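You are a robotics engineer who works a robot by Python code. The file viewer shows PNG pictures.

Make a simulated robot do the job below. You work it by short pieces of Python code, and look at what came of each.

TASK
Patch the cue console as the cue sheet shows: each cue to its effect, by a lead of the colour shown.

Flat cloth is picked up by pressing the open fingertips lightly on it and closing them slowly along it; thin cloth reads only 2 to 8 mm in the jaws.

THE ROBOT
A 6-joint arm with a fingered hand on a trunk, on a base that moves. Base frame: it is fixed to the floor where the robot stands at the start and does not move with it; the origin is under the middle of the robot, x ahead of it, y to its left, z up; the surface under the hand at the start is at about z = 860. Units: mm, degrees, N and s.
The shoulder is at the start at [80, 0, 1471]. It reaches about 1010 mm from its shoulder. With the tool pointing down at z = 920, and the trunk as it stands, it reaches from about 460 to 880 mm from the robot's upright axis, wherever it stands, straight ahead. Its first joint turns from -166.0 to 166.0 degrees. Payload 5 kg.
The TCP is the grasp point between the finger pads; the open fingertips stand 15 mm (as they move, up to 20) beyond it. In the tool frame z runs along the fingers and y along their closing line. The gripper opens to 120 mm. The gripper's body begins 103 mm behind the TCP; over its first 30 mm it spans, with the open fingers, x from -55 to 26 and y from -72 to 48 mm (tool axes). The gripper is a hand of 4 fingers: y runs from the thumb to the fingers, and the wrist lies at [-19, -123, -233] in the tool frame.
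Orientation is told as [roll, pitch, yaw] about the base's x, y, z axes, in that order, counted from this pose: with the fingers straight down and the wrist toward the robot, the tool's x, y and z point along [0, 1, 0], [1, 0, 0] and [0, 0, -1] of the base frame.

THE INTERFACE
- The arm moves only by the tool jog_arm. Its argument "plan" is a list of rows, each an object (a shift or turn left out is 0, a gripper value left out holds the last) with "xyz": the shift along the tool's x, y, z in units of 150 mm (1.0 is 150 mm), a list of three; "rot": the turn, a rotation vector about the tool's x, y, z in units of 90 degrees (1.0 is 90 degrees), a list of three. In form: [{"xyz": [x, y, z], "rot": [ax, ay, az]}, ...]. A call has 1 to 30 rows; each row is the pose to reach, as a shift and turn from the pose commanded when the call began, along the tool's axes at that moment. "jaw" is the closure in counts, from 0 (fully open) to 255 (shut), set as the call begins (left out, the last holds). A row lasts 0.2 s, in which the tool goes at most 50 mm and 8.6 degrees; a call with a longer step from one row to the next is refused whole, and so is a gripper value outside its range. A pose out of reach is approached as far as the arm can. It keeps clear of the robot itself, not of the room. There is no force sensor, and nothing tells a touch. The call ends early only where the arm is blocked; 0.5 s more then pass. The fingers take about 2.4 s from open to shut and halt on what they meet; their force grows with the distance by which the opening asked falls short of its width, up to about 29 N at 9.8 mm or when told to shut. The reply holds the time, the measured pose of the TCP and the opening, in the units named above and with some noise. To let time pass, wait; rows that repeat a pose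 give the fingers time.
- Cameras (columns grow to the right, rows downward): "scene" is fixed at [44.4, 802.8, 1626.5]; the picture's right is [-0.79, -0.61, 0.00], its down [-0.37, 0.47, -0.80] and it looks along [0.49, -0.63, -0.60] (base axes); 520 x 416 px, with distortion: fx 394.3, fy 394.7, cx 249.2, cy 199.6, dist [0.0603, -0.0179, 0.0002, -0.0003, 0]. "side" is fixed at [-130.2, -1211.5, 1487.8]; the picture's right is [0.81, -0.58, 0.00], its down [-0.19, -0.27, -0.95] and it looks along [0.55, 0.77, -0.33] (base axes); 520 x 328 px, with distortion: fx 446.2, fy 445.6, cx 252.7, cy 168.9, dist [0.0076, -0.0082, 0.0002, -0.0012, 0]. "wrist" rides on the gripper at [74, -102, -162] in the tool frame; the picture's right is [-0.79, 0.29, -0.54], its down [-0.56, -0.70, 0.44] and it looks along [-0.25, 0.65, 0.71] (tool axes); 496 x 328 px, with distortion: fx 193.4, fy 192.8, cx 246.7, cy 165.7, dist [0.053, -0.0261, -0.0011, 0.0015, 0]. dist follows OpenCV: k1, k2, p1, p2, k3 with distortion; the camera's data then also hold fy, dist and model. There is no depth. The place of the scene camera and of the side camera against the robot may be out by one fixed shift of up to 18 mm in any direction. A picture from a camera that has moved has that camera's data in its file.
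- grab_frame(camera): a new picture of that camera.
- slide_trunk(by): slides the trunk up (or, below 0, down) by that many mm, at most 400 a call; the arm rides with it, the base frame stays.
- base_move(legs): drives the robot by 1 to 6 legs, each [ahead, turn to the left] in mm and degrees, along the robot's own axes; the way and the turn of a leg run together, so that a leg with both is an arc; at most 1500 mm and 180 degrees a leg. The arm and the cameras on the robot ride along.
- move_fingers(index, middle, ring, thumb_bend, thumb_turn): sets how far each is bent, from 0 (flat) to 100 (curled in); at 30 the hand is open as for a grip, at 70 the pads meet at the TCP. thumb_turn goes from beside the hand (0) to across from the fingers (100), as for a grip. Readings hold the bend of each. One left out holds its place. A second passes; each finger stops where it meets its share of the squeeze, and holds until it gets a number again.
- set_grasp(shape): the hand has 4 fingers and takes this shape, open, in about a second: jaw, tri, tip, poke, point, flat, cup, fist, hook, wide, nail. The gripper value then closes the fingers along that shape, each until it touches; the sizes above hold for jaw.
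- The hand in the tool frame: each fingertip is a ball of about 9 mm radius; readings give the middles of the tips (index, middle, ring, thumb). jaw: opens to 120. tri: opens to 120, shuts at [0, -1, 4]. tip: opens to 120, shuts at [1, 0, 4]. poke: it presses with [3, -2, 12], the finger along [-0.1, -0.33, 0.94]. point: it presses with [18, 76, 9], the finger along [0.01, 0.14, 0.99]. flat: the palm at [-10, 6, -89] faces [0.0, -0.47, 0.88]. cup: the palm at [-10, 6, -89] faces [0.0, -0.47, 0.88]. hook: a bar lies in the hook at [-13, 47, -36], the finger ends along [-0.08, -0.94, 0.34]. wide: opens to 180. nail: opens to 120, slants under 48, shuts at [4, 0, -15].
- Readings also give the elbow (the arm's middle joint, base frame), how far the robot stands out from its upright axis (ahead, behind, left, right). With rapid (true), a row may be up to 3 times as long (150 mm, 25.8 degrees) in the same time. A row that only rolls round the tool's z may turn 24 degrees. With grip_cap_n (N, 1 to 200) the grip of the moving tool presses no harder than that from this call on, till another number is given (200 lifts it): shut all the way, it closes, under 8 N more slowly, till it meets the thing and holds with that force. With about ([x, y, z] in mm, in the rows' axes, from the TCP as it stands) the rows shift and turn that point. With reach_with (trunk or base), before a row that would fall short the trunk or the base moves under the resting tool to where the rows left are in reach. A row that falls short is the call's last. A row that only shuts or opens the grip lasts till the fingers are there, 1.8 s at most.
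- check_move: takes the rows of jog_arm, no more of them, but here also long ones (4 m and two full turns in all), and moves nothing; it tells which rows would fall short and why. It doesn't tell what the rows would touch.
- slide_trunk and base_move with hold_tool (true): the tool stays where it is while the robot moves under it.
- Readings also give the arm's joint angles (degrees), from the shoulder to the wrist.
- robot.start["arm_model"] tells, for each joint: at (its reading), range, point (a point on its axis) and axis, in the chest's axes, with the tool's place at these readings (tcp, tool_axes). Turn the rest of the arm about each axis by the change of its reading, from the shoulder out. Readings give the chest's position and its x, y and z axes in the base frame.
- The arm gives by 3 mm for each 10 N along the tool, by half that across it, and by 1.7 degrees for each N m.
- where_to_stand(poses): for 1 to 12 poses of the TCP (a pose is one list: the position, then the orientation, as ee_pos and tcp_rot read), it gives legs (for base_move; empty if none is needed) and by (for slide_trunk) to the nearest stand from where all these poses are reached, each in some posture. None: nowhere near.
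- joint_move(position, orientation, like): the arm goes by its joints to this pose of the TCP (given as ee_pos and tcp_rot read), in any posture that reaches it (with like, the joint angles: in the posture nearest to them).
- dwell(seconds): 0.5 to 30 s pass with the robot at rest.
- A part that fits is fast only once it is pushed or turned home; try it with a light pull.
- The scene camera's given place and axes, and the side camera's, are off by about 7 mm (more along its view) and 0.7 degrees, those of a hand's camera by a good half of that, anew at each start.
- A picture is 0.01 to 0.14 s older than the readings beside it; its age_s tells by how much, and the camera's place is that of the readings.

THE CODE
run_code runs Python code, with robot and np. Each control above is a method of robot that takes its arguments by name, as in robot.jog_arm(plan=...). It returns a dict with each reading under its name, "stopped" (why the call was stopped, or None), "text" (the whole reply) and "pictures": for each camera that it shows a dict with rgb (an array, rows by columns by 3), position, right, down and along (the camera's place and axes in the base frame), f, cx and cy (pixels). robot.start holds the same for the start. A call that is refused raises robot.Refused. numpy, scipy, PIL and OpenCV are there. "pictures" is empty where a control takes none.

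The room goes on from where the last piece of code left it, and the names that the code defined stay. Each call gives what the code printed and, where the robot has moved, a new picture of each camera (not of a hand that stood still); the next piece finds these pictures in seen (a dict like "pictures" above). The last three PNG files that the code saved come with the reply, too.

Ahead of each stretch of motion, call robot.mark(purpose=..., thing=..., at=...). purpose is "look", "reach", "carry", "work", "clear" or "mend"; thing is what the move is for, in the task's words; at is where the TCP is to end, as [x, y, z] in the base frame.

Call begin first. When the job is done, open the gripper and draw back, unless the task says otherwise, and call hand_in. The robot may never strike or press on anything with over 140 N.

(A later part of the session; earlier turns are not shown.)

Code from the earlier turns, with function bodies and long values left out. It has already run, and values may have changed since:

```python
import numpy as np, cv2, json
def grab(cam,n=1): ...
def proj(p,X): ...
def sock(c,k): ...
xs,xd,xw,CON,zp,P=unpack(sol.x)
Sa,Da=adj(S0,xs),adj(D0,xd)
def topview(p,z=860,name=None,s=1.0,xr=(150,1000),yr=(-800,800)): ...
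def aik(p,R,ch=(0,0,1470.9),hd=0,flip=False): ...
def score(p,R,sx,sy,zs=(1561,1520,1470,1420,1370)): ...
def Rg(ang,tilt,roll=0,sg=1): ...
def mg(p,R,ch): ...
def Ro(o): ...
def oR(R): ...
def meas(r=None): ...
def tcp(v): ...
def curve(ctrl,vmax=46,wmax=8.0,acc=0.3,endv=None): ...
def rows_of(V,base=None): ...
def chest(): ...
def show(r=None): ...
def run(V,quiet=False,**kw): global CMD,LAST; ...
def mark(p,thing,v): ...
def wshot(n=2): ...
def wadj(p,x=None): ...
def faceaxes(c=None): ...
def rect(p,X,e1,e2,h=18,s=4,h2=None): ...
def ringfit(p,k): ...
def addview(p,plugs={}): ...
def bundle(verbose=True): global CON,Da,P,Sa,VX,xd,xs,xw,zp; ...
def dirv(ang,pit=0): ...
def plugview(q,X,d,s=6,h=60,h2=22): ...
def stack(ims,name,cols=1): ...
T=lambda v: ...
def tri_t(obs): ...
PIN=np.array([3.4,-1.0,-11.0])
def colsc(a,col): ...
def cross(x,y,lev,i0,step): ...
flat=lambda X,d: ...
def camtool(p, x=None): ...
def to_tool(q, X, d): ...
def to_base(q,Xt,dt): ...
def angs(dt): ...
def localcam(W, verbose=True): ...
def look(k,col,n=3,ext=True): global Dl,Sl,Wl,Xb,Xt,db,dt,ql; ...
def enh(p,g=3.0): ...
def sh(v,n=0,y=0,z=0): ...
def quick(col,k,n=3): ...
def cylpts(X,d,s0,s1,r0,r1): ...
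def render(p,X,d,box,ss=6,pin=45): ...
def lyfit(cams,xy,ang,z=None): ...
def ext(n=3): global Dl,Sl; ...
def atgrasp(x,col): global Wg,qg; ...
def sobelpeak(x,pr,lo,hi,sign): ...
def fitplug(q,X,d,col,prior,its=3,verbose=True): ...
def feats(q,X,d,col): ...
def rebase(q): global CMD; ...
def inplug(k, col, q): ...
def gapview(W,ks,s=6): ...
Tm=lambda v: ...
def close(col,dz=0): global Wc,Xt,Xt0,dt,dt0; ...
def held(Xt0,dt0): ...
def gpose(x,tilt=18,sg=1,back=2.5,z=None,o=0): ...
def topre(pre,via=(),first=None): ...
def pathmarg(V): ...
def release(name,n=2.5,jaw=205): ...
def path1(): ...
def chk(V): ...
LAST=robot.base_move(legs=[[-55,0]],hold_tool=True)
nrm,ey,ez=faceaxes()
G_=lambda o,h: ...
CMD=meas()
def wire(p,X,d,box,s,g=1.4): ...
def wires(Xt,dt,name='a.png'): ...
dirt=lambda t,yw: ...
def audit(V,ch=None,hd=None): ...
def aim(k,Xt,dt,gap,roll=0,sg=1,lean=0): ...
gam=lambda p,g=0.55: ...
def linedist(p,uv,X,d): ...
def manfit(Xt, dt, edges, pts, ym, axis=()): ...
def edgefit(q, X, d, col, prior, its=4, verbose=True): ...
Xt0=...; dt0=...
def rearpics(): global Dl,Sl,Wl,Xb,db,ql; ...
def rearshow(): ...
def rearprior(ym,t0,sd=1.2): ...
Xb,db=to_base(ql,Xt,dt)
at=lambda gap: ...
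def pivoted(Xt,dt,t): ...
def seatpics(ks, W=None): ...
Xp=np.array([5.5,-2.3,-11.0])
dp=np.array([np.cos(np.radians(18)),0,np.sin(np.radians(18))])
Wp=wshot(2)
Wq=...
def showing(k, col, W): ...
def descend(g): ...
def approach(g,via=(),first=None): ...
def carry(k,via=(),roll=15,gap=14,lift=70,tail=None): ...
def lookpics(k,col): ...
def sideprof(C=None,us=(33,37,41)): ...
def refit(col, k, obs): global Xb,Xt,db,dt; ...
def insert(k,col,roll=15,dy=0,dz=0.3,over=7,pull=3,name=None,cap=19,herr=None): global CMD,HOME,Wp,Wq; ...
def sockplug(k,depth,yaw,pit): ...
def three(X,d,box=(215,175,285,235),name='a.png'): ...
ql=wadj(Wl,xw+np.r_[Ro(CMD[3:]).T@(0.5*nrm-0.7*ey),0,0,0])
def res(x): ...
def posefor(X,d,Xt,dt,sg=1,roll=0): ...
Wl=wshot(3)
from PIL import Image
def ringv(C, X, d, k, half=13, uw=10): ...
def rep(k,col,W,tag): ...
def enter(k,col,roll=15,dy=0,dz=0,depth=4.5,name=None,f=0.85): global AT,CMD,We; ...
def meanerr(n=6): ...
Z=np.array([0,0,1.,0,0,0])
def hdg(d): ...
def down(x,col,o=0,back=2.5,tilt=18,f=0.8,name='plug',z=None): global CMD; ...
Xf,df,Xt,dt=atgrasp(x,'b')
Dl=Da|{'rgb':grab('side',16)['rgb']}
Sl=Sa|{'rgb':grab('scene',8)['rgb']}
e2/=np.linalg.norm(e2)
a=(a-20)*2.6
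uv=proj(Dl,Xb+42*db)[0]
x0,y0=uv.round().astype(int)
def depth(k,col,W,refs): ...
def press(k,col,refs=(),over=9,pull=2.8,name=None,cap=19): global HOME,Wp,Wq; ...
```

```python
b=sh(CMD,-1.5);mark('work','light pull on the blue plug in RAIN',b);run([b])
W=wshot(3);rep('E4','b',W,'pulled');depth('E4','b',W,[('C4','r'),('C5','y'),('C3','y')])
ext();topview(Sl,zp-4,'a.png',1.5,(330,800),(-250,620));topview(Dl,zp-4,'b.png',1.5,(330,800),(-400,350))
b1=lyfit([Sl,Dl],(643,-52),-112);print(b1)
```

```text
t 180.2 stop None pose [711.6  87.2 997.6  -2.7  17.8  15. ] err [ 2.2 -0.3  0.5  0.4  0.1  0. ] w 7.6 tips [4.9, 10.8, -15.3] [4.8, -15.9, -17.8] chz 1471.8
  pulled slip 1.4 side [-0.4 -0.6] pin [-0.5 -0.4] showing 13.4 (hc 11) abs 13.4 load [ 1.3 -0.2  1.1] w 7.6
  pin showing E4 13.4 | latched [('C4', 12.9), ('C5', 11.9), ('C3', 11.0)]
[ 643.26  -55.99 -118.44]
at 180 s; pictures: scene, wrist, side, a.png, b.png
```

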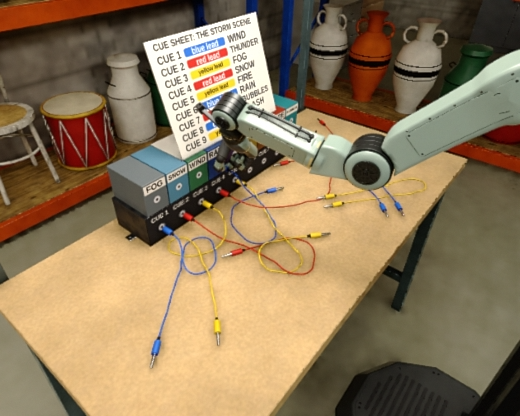

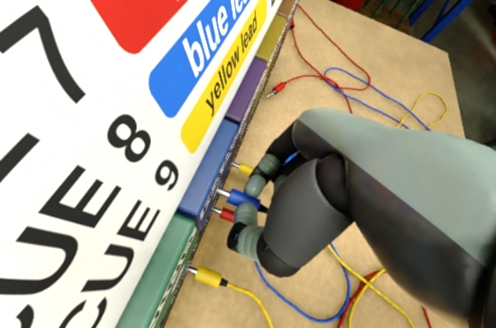

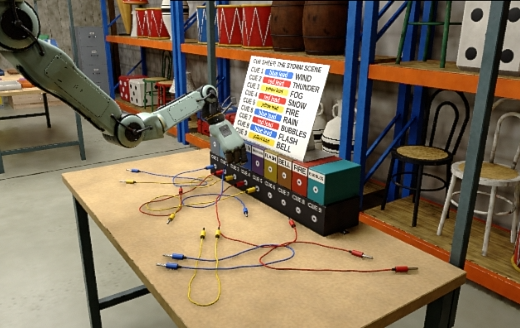

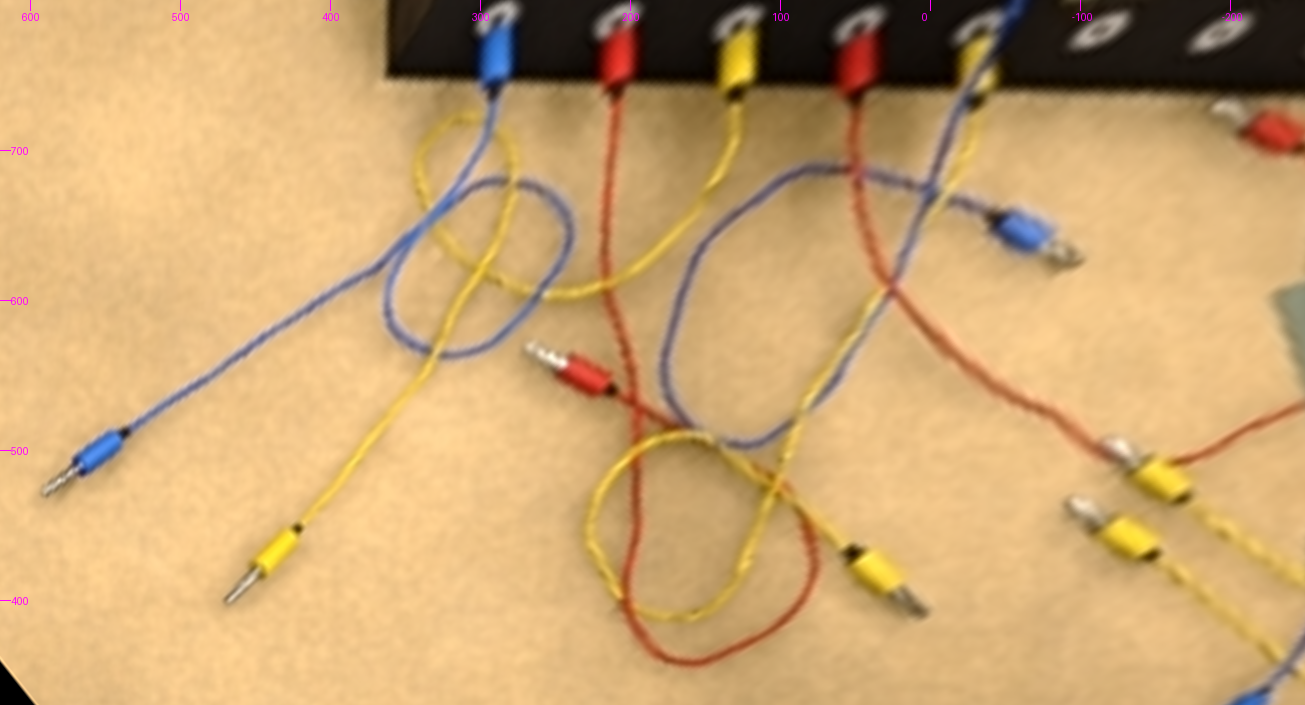

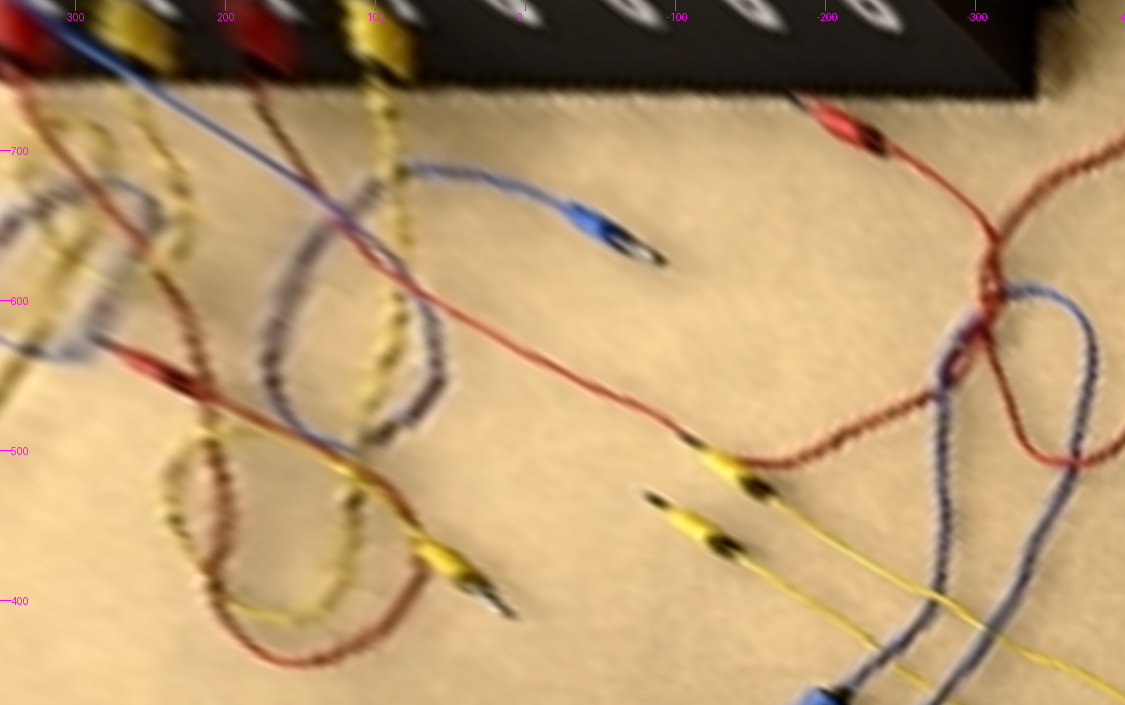

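```python
b1=np.array([643.2,-55.3,-118]);g=gpose(b1,5,-1,back=0,o=0.5,z=867.3)
c0=sh(CMD,3)
V=np.r_[curve([c0,sh(c0,-20,0,22),sh(c0,-60,-15,55),np.r_[630,-20,1030,25,5,6],g+75*Z,g+40*Z,g+22*Z]),descend(g)];print(audit(V))
release('blue plug in RAIN',3,jaw=203)
mark('reach','blue plug for CUE 6',g);run(V)
Wg=wshot(2);topview(wadj(Wg),zp,'b.png',4,(560,720),(-130,40))
```

```text
rows 17 margin 7 bend 72 step 11 elbow x 246 (>15) z 1098 gap 40 qend [  0.  18.  77. -22. -65.  30.]
t 184.9 stop None pose [643.8 -54.7 870.1  62.1  -5.    0.1] err [0.1 0.8 2.8 0.1 0.  0.1] w 26.1 tips [3.6, 22.0, -15.2] [2.9, -23.2, -15.8] chz 1471.8
at 185 s; pictures: scene, wrist, side, b.png
```

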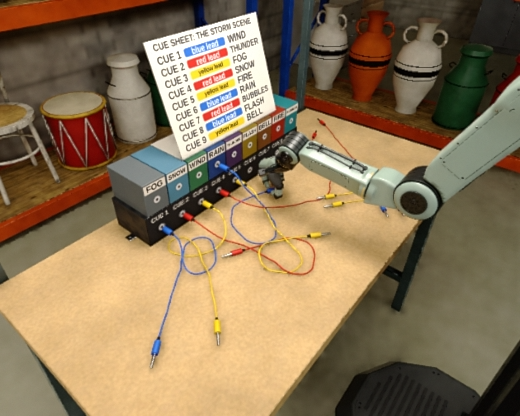

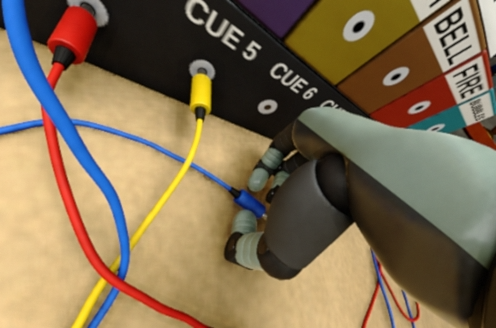

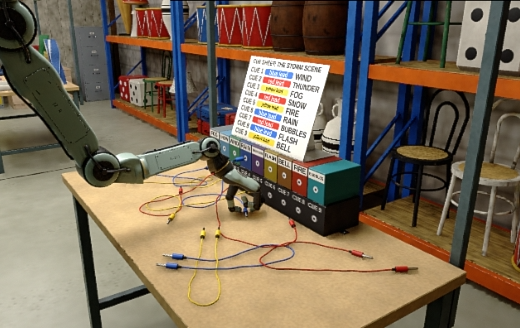

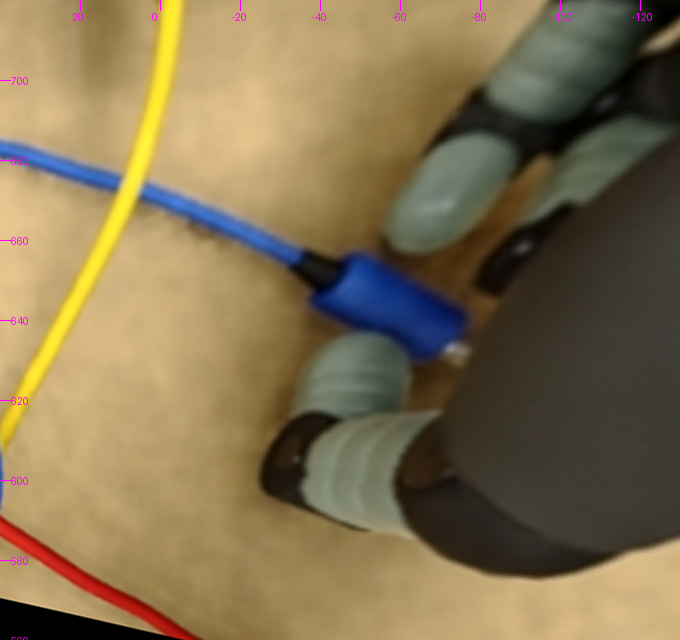

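```python
qg,o=localcam(Wg);he=to_base(qg,PIN,nrm)[0]-CMD[:3];print(he)
CMD=CMD+np.r_[he*0.8,0,0,0];g=CMD.copy();g[2]=867.3
mark('reach','blue plug for CUE 6',g)
if CMD[2]-g[2]>0.8: run([g])
r=run([g],jaw=255,grip_cap_n=5);z0=g[2]
L=np.r_[590,-143,z0+0.6,186,-5,0]
V=np.r_[[g+6*Z,g+12*Z],curve([g+12*Z,np.r_[622,-85,z0+20,64,-5,0],np.r_[580,-125,z0+20,90,-5,0],np.r_[555,-165,z0+16,145,-5,0],np.r_[574,-158,z0+12,180,-5,0],L+6*Z],vmax=30),[L+2*Z,L]]
print(audit(V))
if 4<r['gripper_width']<13.5:
    mark('carry','blue plug for CUE 6, laid down turned for a new grip',L);run(V,grip_cap_n=7)
Wg=wshot(2);topview(wadj(Wg),zp,'b.png',3,(460,700),(-230,40))
```

```text
sockets ['C6', 'E7', 'E8'] shift [-0.41  0.8   0.89  0.02  0.04  0.02] cost 1.0
[2.3  0.57 0.5 ]
t 186.2 stop None pose [645.4 -55.6 867.4  62.1  -5.    0. ] err [-0.  -0.5  0.1  0.1 -0.   0. ] w 9.2 tips [5.7, 11.9, -15.2] [3.2, -16.8, -17.5] chz 1471.8
rows 23 margin 19 bend 29 step 13 elbow x 192 (>15) z 1080 gap 40 qend [  25.   46.   29.   34.  -92. -126.]
t 191.1 stop None pose [ 590.2 -144.   868.5  186.3   -5.1   -0.1] err [ 0.2 -1.   0.6  0.3 -0.1 -0.1] w 7.8 tips [6.3, 10.7, -14.4] [3.8, -17.1, -16.1] chz 1471.8
at 191 s; pictures: scene, wrist, side, b.png
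```

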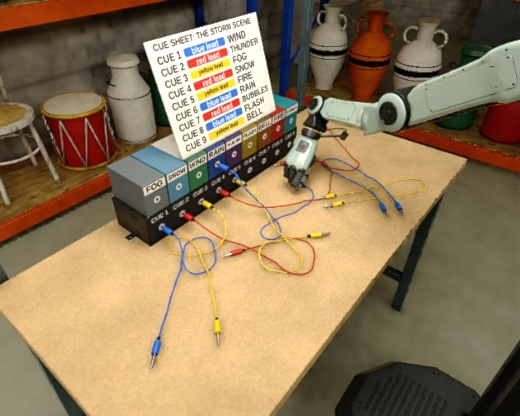

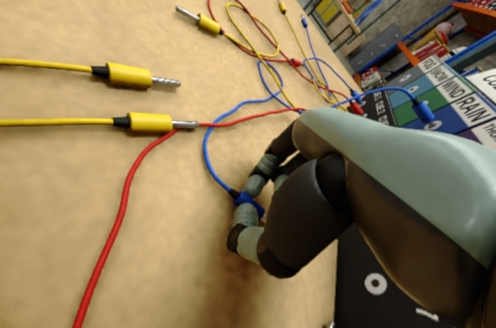

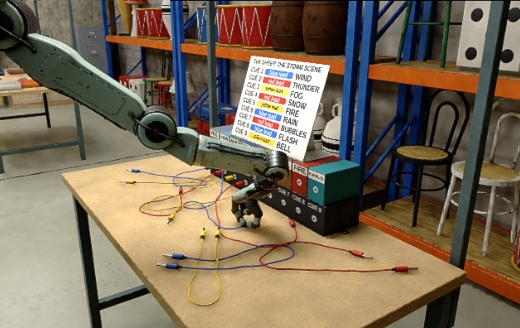

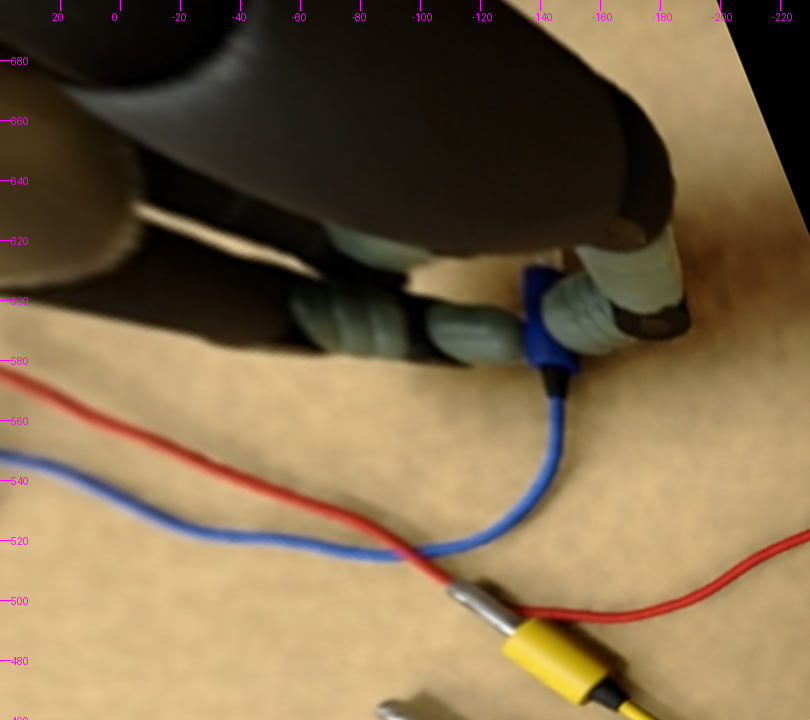

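```python
L=CMD.copy();pre=gpose([594,-153,-15],18,1)+24*Z
V=np.r_[[L+8*Z],curve([L+8*Z,L+40*Z,np.r_[582,-143,935,150,-4,0],np.r_[585,-147,935,85,4,0],np.r_[588,-150,930,20,15,0],pre+18*Z,pre],wmax=8.3)];print(audit(V))
mark('clear','blue plug for CUE 6',L+40*Z);run([L,L],jaw=203,quiet=True)
mark('reach','blue plug for CUE 6, new grip',pre-24*Z);run(V)
Wg=wshot(2);topview(wadj(Wg),zp,'b.png',3,(460,700),(-260,-20))
```

```text
rows 28 margin 16 bend 33 step 10 elbow x 185 (>15) z 1077 gap 88 qend [  1.  19.  77. -40. -89. 108.]
t 198.9 stop None pose [ 590.7 -153.4  891.2  -14.9   18.    -0.1] err [-0.9 -1.   0.6  0.1 -0.  -0.1] w 24.9 tips [3.6, 22.1, -14.8] [3.1, -21.8, -16.4] chz 1471.8
at 199 s; pictures: scene, wrist, side, b.png
```

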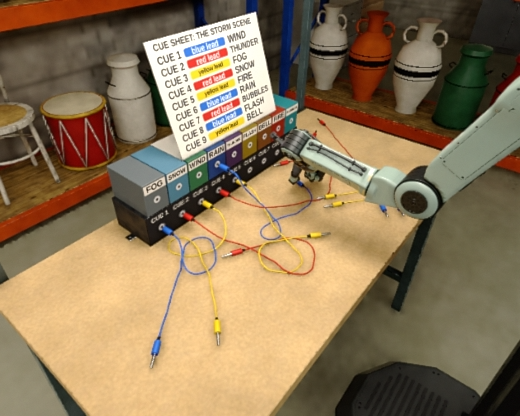

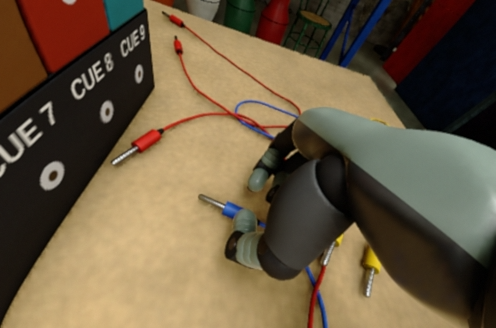

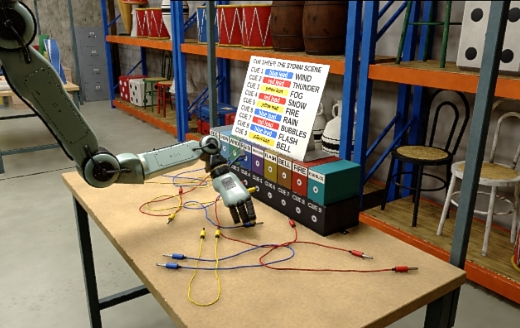

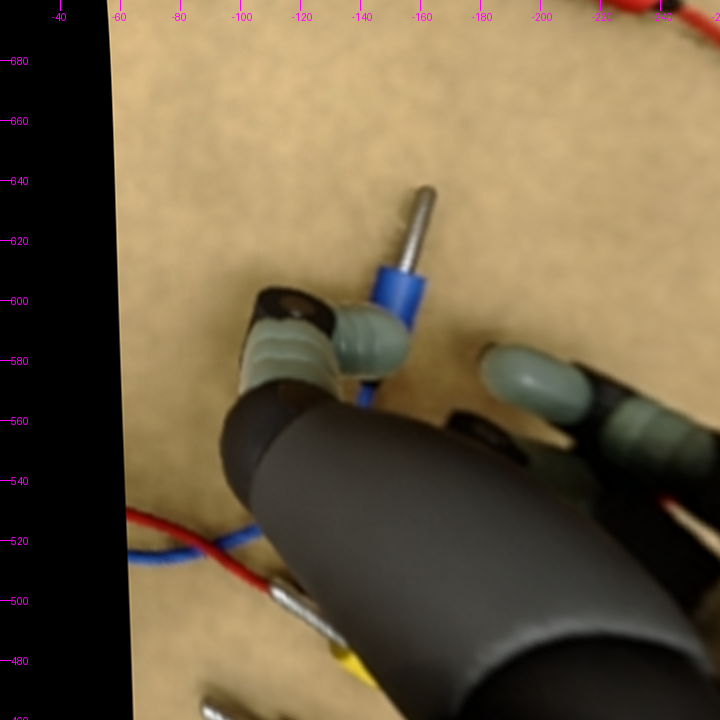

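```python
def take(x,col,name,o=0,back=2.5,tilt=18,z=None):
    # from the hover: measure, go down, check, close
    global Xf,df,Xt,dt
    x=down(x,col,o,back,tilt,name=name,z=z);Xf,df,Xt,dt=atgrasp(x,col)
    ok=abs(Xt[0]-3.4-back)<2.5 and abs(Xt[1]+1+o)<3.5 and abs(Xt[2]+10.6)<2 and abs(angs(dt)[1])<7
    if not ok: print('NOT CLOSED');stack([plugview(qg,Xf,df,s=7,h=60,h2=35)],'a.png');return False
    w=close(col);return 5<w<13.5
if take([594,-149.5,-17],'b','blue plug for CUE 6'):
    e=aim('C6',Xt,dt,31,15);V,pi=carry('C6',lift=50,tail=[sh(e,-50,-15,12),sh(e,-20,0,1)]);print(audit(V))
    mark('carry','blue plug to CUE 6',pi);run(V,grip_cap_n=11);lookpics('C6','b');sideprof()
```

```text
sockets ['C7', 'C8', 'C9'] shift [ 0.4   0.36  0.58  0.02 -0.    0.02] cost 0.4
 fit cost 1.4 pin n=11 rms 0.10 body n=3 w 13.4 tip 45.6 front 15.7 rear -18.9
 plug [ 594.91 -149.86  867.17] ang -16.5 in tool [-0.49 -5.7  12.44] [18.13  1.58]
 hand err [-1.4 -1.1  0.1]
t 200.1 stop None pose [ 591.9 -147.7  866.3  -16.3   18.    -0.1] err [-0.6  1.5 -0.3  0.2  0.  -0.1] w 24.9 tips [3.6, 22.1, -14.8] [3.1, -21.8, -16.4] chz 1471.8
 sockets ['C8', 'C9'] shift [-1.81  1.19 -0.34 -0.03 -0.01  0.  ] cost 1.9
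 fit cost 3.0 pin n=5 rms 0.26 body n=3 w 13.7 tip 45.6 front 15.6 rear -16.5
 plug [ 594.75 -150.13  867.17] ang -15.9 in tool [  6.41  -0.2  -10.56] [18.07 -0.42]
 fit cost 1.7 pin n=6 rms 0.17 body n=3 w 13.7 tip 45.6 front 15.7 rear -16.6
 closed w 9.8 [5.4, 12.2, -14.4] [3.3, -16.3, -16.8] in tool [  6.6   -3.36 -10.22] [18.   -2.81] ym -3.0 hz 11.9/11.8
rows 11 margin 23 bend 68 step 6 elbow x 248 (>15) z 1099 gap 59 qend [ -1.  28.  68. -24. -84. 102.]
t 204.2 stop None pose [679.1 -64.6 903.   -3.9  17.6  14.8] err [ 1.   0.1 -0.   0.2  0.4 -0.1] w 6.5 tips [4.8, 12.1, -14.5] [2.5, -14.6, -16.7] chz 1471.8
 sockets ['C6', 'E6'] shift [ 0.    0.95  0.6  -0.12 -0.04 -0.01] cost 2.3
 fit cost 2.5 pin n=11 rms 0.06 body n=2 w 13.4 tip 45.2 front 15.7 rear -15.6
 in hand [  6.35  -5.61 -10.02] [17.98 -1.29] tip rel socket (n,y,z) [-13.69   1.07   0.42] yaw,pitch [-1.36 -0.15]
 hand err [ 0.4 -0.1  0.2]
 v    [-9 -8 -7 -6 -5 -4 -3 -2 -1  0  1  2  3  4  5  6  7  8  9]
 u=33 [18 17 17 18 18 19 19 19 18 17 16 15 14 14 14 14 15 15 15]
 u=37 [16 17 17 18 19 19 19 18 18 19 19 20 20 20 23 28 32 32 29]
 u=41 [21 21 22 22 22 22 22 23 27 31 35 36 33 30 31 35 42 46 44]
at 204 s; pictures: scene, wrist, side, a.png
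```

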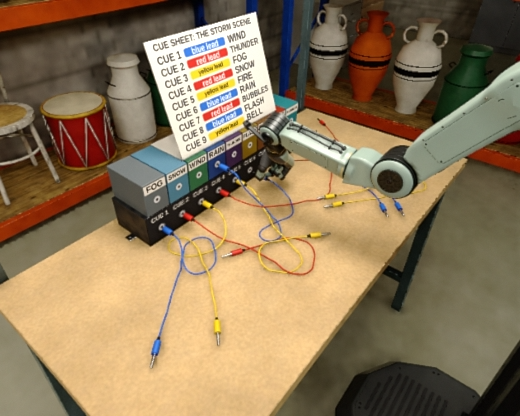

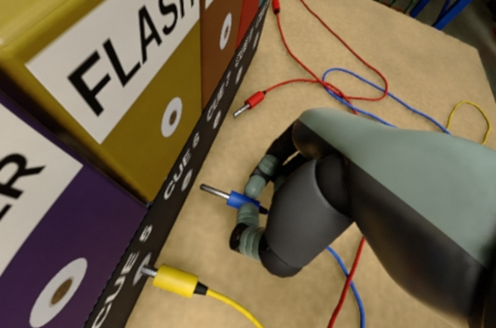

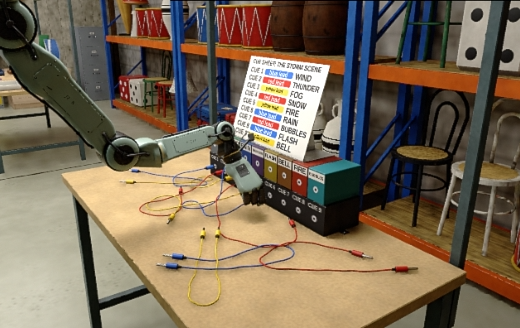

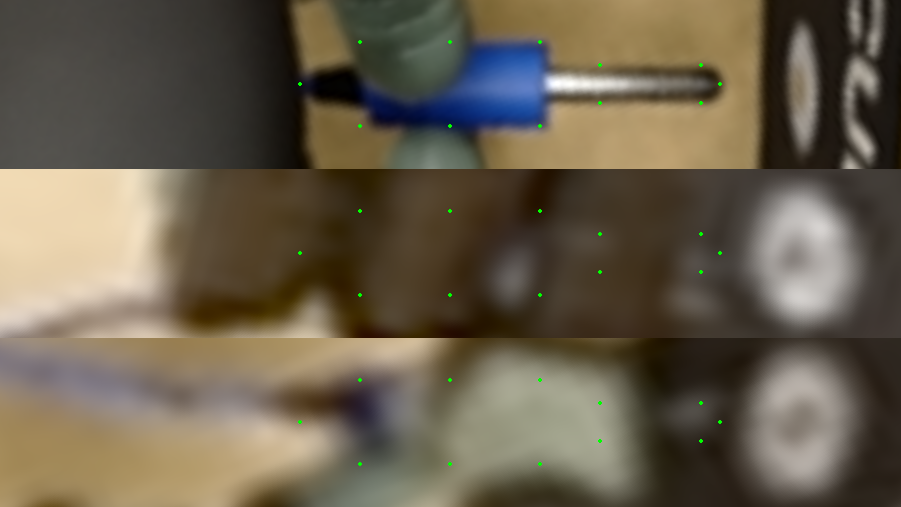

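```python
Dl=Da|{'rgb':grab('side',12)['rgb']};Sl=Sa|{'rgb':grab('scene',12)['rgb']}
def refit2(col,k,obs=(),sy=0.6,sz=3):
    global Xt,dt,Xb,db
    ft=LAST['fingertips'];ym=(ft[0][1]+ft[3][1])/2-0.9
    Xb,db=to_base(ql,Xt,dt);O=[]
    for C,u,v,sg in obs:
        e2=np.cross(Xb-C['position'],db);e2/=np.linalg.norm(e2);O.append((C,proj(C,Xb+u*db+v*e2)[0],sg))
    def prior(X,d):
        a,b=to_base(ql,X,d)
        return [(X[1]-ym)/sy,(X[2]-Xt0[2])/sz,(d[1]-dt0[1])/0.04,(np.arctan2(d[2],d[0])-np.arctan2(dt0[2],dt0[0]))/0.025]+[linedist(C,uv,a,b)[0]/sg for C,uv,sg in O]
    Xt,dt=fitplug(camtool(Wl),Xt,dt,col,prior);Xb,db=to_base(ql,Xt,dt);e=Xb+45*db-sock(CON,k)
    print(' ym %.1f in hand'%ym,Xt,angs(dt),'tip rel socket',np.array([e@nrm,e@ey,e@ez]))
    stack([plugview(ql,Xb,db,s=6,h=75,h2=14),plugview(gam(Dl,0.6),Xb,db,s=6,h=75,h2=14),plugview(gam(Sl,0.6),Xb,db,s=6,h=75,h2=14)],'a.png')
refit2('b','C6');sideprof(Dl,(39,41,43,45));sideprof(Sl,(35,38,41,44))
```

```text
 fit cost 2.1 pin n=11 rms 0.04 body n=3 w 13.8 tip 46.0 front 15.6 rear -16.9
 ym -2.1 in hand [ 4.91 -2.42 -4.87] [17.58 -1.64] tip rel socket [-13.59  -0.48  -5.18]
 v    [-9 -8 -7 -6 -5 -4 -3 -2 -1  0  1  2  3  4  5  6  7  8  9]
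 u=39 [19 20 22 24 27 27 27 26 28 32 39 41 38 32 24 17 16 16 17]
 u=41 [21 22 25 30 33 35 34 31 30 35 41 45 44 38 29 22 19 20 21]
 u=43 [21 21 23 27 30 32 31 28 26 29 34 40 41 37 30 24 21 21 22]
 u=45 [17 17 18 21 24 27 27 24 21 20 24 28 29 29 26 23 21 21 22]
 v    [-9 -8 -7 -6 -5 -4 -3 -2 -1  0  1  2  3  4  5  6  7  8  9]
 u=35 [ 8 10 12 12 14 16 18 21 25 28 32 34 35 36 34 34 36 37 39]
 u=38 [ 7  7  6  4  4  5  6  9 13 18 23 24 23 20 17 15 13 13 13]
 u=41 [ 9  9  9  9 10 10 11 14 22 31 37 40 36 30 22 16 12  9  9]
 u=44 [12 11 11 11 11 12 16 24 33 41 45 44 38 30 23 18 15 13 12]
at 204 s; pictures: a.png
```

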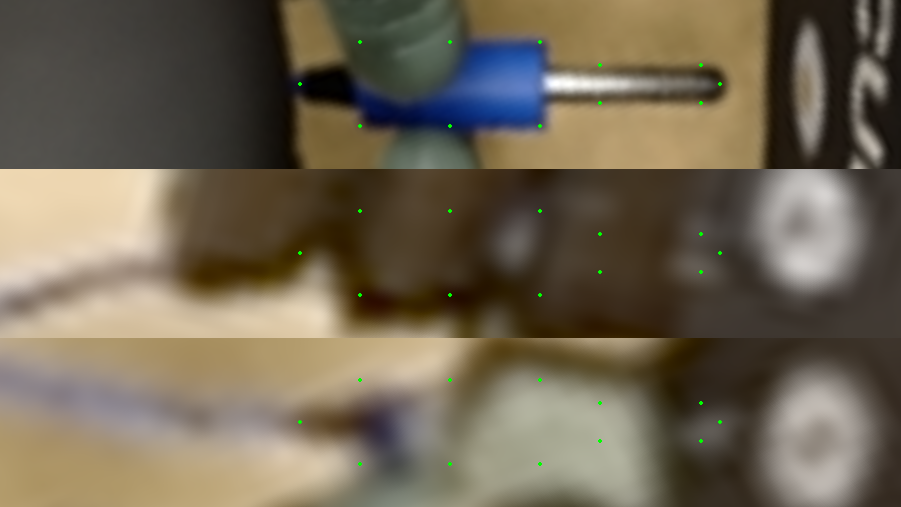

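```python
refit2('b','C6',[(Dl,41,-1.8,0.7),(Sl,-20,0.7,0.5)],sy=1.5)
enter('C6','b',name='blue plug into CUE 6',f=1.0)
```

```text
fit cost 1.7 pin n=11 rms 0.05 body n=3 w 13.7 tip 45.7 front 15.6 rear -16.6
 ym -2.1 in hand [ 5.29 -3.24 -6.18] [17.29 -1.74] tip rel socket [-13.6   -0.01  -3.42]
  rows 1 margin 35 bend 57 step 0 elbow x 347 (>15) z 1163 gap 19 qend [ -0.  35.  57. -24. -80. 102.]
t 205.8 stop None pose [696.  -64.6 907.1  -2.7  16.6  14.8] err [-0.7  1.5 -0.1  0.2 -0.2 -0.2] w 6.4 tips [4.8, 12.1, -14.5] [2.5, -14.6, -16.7] chz 1471.8
  entered slip -0.1 side [0.2 0.2 0.1] pin [0.2 0.4 0.4 0.4 0.6] showing 23.8 (hc 19) abs 22.7 load [ 0.1  1.3 -0. ] w 6.4
at 206 s; pictures: scene, wrist, side, a.png
```

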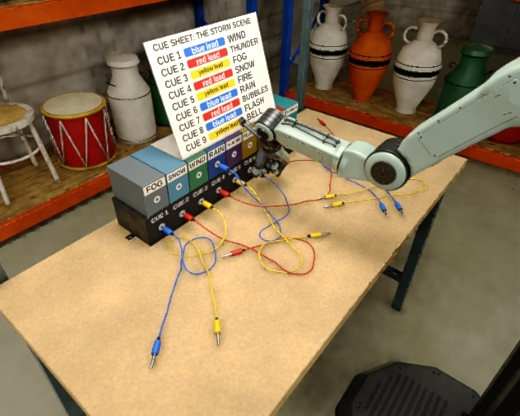

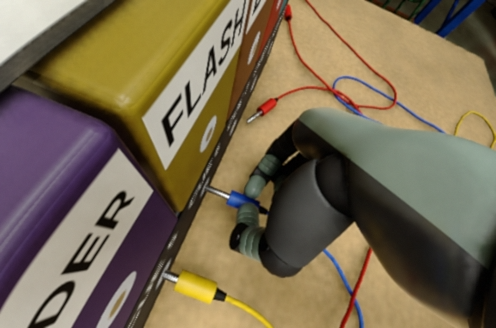

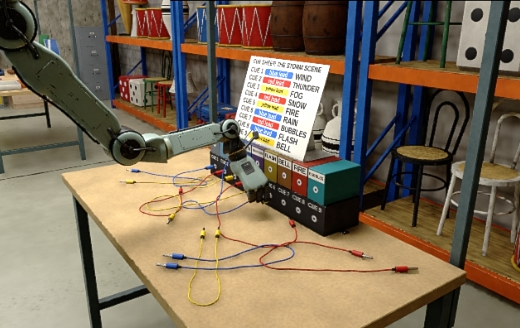

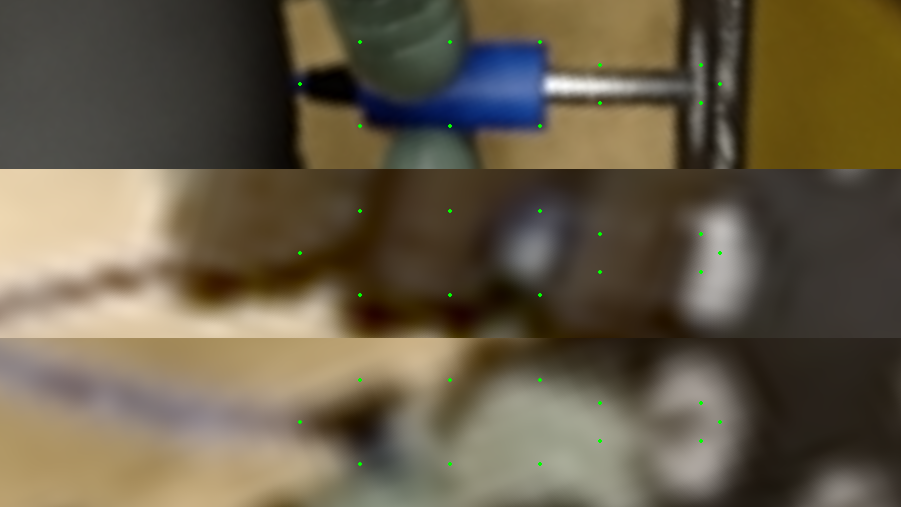

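```python
def press(k,col,refs=(),over=9,pull=3.2,name=None,cap=19,dz=0):
    global Wp,Wq,HOME
    HOME=AT(-17.5);mark('work','press home the '+name,HOME)
    run([AT(-8),AT(-12)],quiet=True)
    run([sh(AT(g_),0,0,dz) for g_ in (-15,-19,-17.5-over*0.6,-17.5-over*0.87,-17.5-over)],grip_cap_n=cap);Wp=wshot(2)
    F,s_=rep(k,col,Wp,'pressed');slip=F['front']-15.7;depth(k,col,Wp,refs)
    ok=slip>-5 and inplug(k,col,wadj(Wp))[0]<13.5 and LAST['gripper_width']>3.5
    ks=[k]+[a for a,c in refs[:2]];ims=gapview(Wp,ks,7)
    if ok and pull:
        b=AT(-17.5+pull);mark('work','light pull on the '+name,b)
        run([AT(-20),b],grip_cap_n=12);Wq=wshot(3);rep(k,col,Wq,'pulled');depth(k,col,Wq,refs);ims=[i for p in zip(ims,gapview(Wq,ks,7)) for i in p]
    stack(ims,'a.png',2)
press('C6','b',[('C5','y')],name='blue plug in CUE 6',dz=-0.5)
```

```text
t 207.9 stop None pose [714.6 -65.8 907.9  -2.7  16.6  14.8] err [-4.1  0.8  1.2  0.2 -0.2 -0.2] w 5.5 tips [5.5, 10.5, -13.6] [2.3, -16.6, -16.3] chz 1471.2
  pressed slip -5.5 side [-0.9 -0.8 -0.9] pin [-0.9 -0.7 -0.8] showing 16.8 (hc 2) abs 13.1 load [-4.6  0.9  0.7] w 5.5
  pin showing C6 13.1 | latched [('C5', 12.8)]
at 208 s; pictures: scene, wrist, side, a.png
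```

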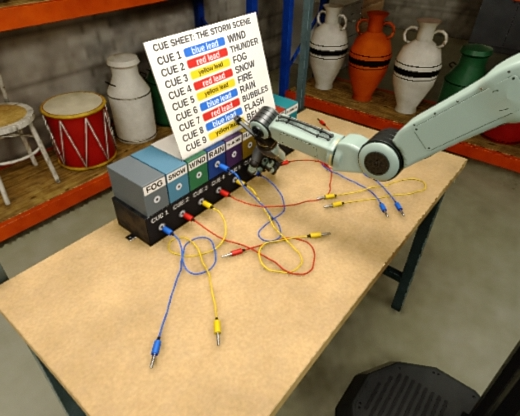

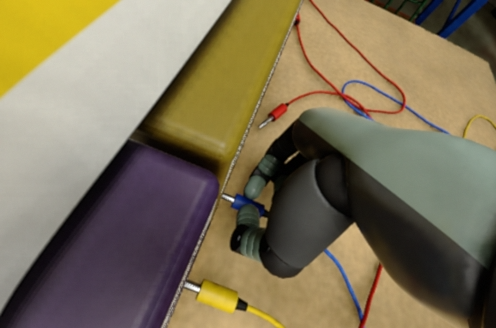

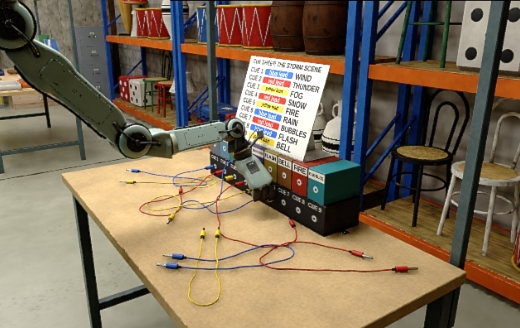

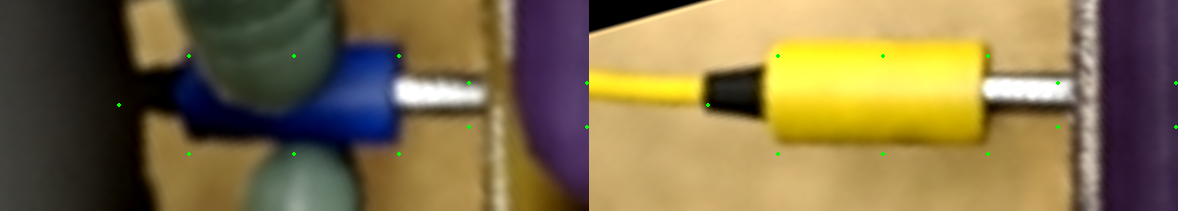

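```python
b=sh(CMD,2.5,0,-0.5);mark('work','press home the blue plug in CUE 6',b);run([b])
Wp=wshot(3);F,_=rep('C6','b',Wp,'pressed');depth('C6','b',Wp,[('C5','y')]);ims=gapview(Wp,['C6','C5'],7)
ld=(to_base(wadj(Wp),PIN,nrm)[0]-CMD[:3])@nrm
b=sh(CMD,ld-2.0-3.0,0,0.5);mark('work','light pull on the blue plug in CUE 6',b);run([(CMD+b)/2,b],grip_cap_n=14)
Wq=wshot(3);rep('C6','b',Wq,'pulled');depth('C6','b',Wq,[('C5','y')]);stack(ims+gapview(Wq,['C6','C5'],7),'a.png',2)
```

```text
t 208.4 stop None pose [714.9 -65.9 907.   -2.6  16.6  14.8] err [-6.2  0.7  0.8  0.3 -0.2 -0.2] w 5.7 tips [5.5, 10.5, -13.6] [1.3, -15.0, -16.2] chz 1471.2
  pressed slip -6.0 side [-0.2 -0.1  0.2] pin [-0.2  0. ] showing 12.4 (hc 1) abs 12.8 load [-6.4  1.1 -0.1] w 5.7
  pin showing C6 12.8 | latched [('C5', 12.6)]
t 209.2 stop None pose [712.2 -63.8 907.2  -2.5  16.8  15.1] err [ 2.4  2.5  0.5  0.4 -0.   0.1] w 5.5 tips [5.5, 10.5, -13.6] [5.2, -14.4, -16.6] chz 1471.0
  pulled slip -3.3 side [0.5 0.5 0.4] pin [0.4 0.7] showing 12.5 (hc 5) abs 13.1 load [2.1 1.6 0.6] w 5.5
  pin showing C6 13.1 | latched [('C5', 12.7)]
at 209 s; pictures: scene, wrist, side, a.png
```

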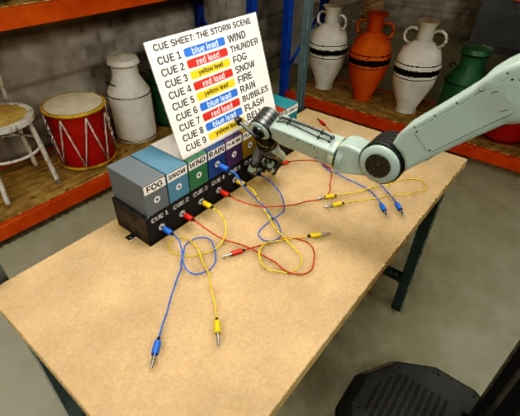

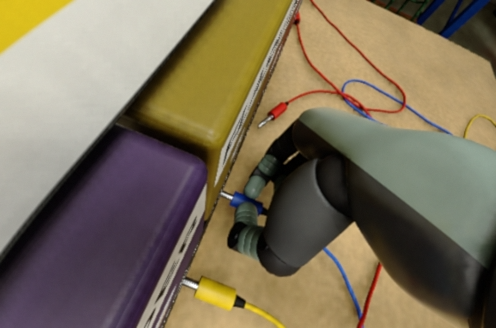

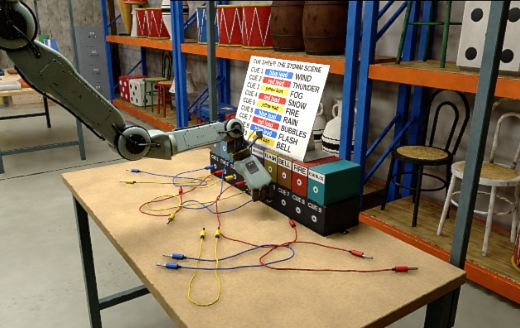

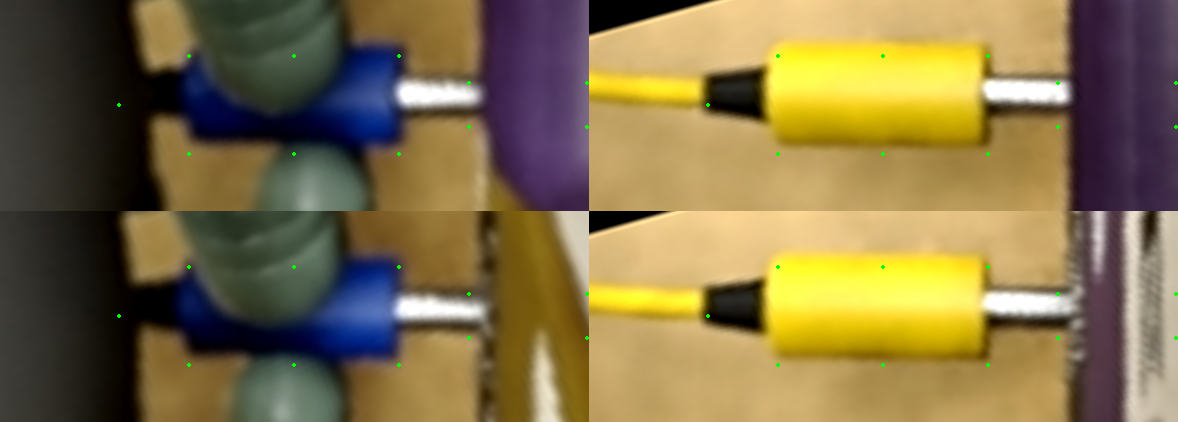

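```python
ext();topview(Sl,zp-4,'a.png',2,(330,760),(-100,620))
x=lyfit([Sl,Dl],(548,232),57);print(x,lyfit([Sl],(548,232),57))
g=gpose(x);pre=g+24*Z;c0=sh(CMD,2.5)
V=curve([c0,sh(c0,-22,0,22),sh(c0,-75,0,95),np.r_[580,60,1040,15,18,6],pre+[0,-15,90,0,0,0],pre+30*Z,pre]);print(audit(V))
print(audit([aim('E5',Xp,dp,-26,15)]),audit([aim('E5',Xp,dp,50,15)]))
```

```text
[547.11 233.29  62.93] [546.92 233.38  62.34]
rows 15 margin 11 bend 64 step 11 elbow x 152 (>15) z 1070 gap 35 qend [-29.   6.  94. -23. -67.  65.]
rows 1 margin 21 bend 70 step 0 elbow x 352 (>15) z 1167 gap 16 qend [ -7.  37.  70. -25. -94. 102.] rows 1 margin 13 bend 89 step 0 elbow x 288 (>15) z 1120 gap 92 qend [  -8.   26.   89.  -25. -102.  100.]
at 209 s; pictures: a.png
```

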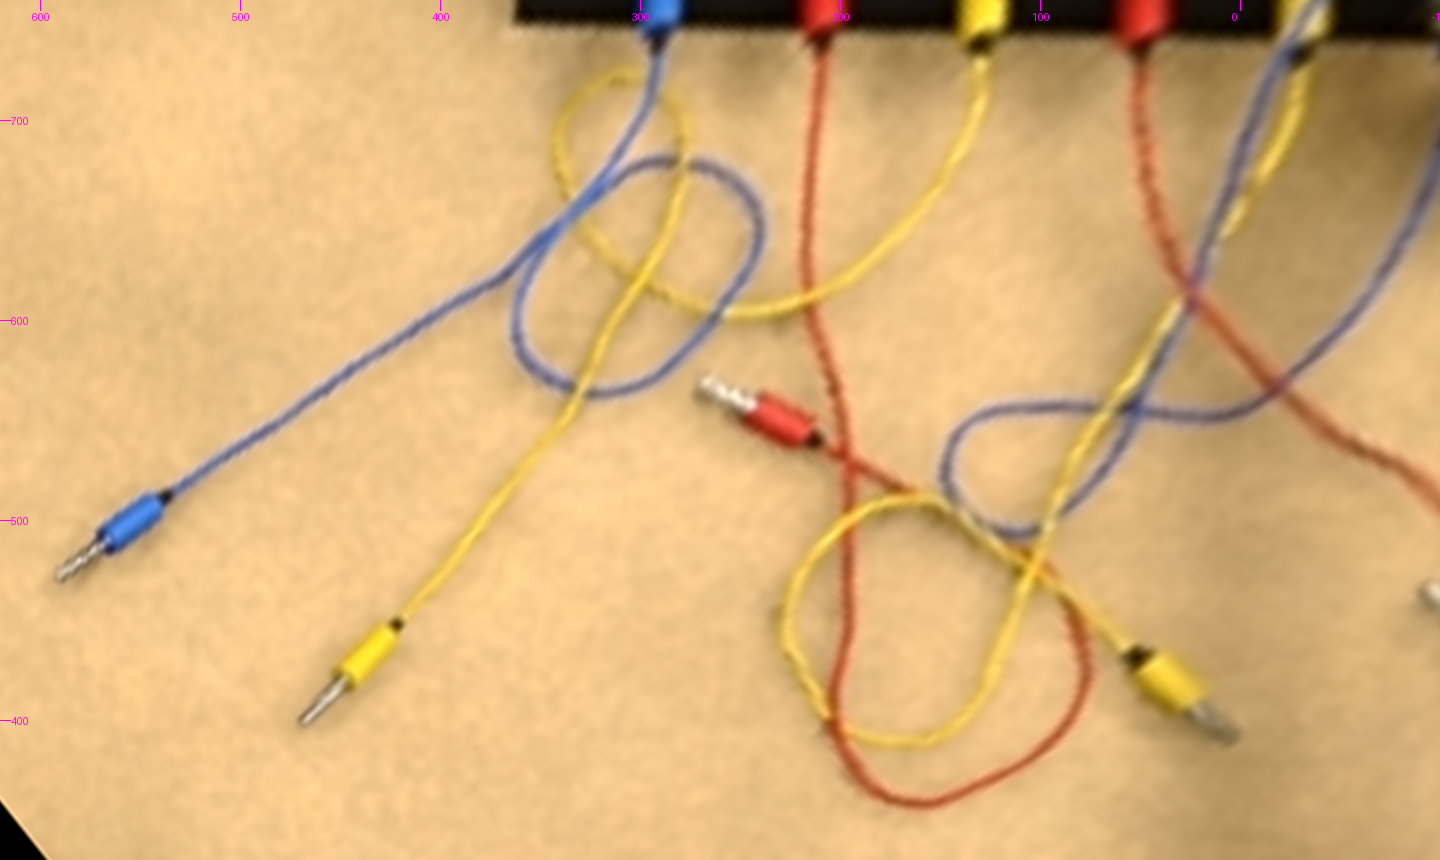

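```python
V=curve([c0,sh(c0,-22,0,22),sh(c0,-85,0,105),np.r_[570,60,1035,15,18,6],pre+[0,-15,90,0,0,0],pre+30*Z,pre]);print(audit(V));print(V[:,:4].round(0))
release('blue plug in CUE 6',2.5,jaw=203)
mark('reach','red plug for THUNDER',g);run(V)
Wg=wshot(2);topview(wadj(Wg),zp,'b.png',3,(460,680),(130,340))
```

```text
rows 15 margin 10 bend 64 step 11 elbow x 152 (>15) z 1070 gap 36 qend [-29.   6.  94. -23. -67.  65.]
[[ 701.  -66.  919.   -3.]
 [ 680.  -64.  943.   -3.]
 [ 652.  -56.  975.   -2.]
 [ 625.  -36. 1003.    1.]
 [ 602.   -3. 1019.    6.]
 [ 585.   35. 1024.   13.]
 [ 575.   68. 1022.   21.]
 [ 567.   98. 1017.   28.]
 [ 561.  125. 1009.   36.]
 [ 556.  152.  999.   43.]
 [ 552.  178.  985.   51.]
 [ 548.  206.  963.   58.]
 [ 546.  226.  929.   62.]
 [ 546.  231.  904.   63.]
 [ 546.  231.  891.   63.]]
t 213.5 stop None pose [543.9 232.1 894.4  63.1  18.   -0.1] err [-2.1  1.   3.8  0.2 -0.  -0.1] w 24.6 tips [4.3, 21.8, -15.3] [3.0, -21.1, -16.5] chz 1470.9
at 214 s; pictures: scene, wrist, side, b.png
```

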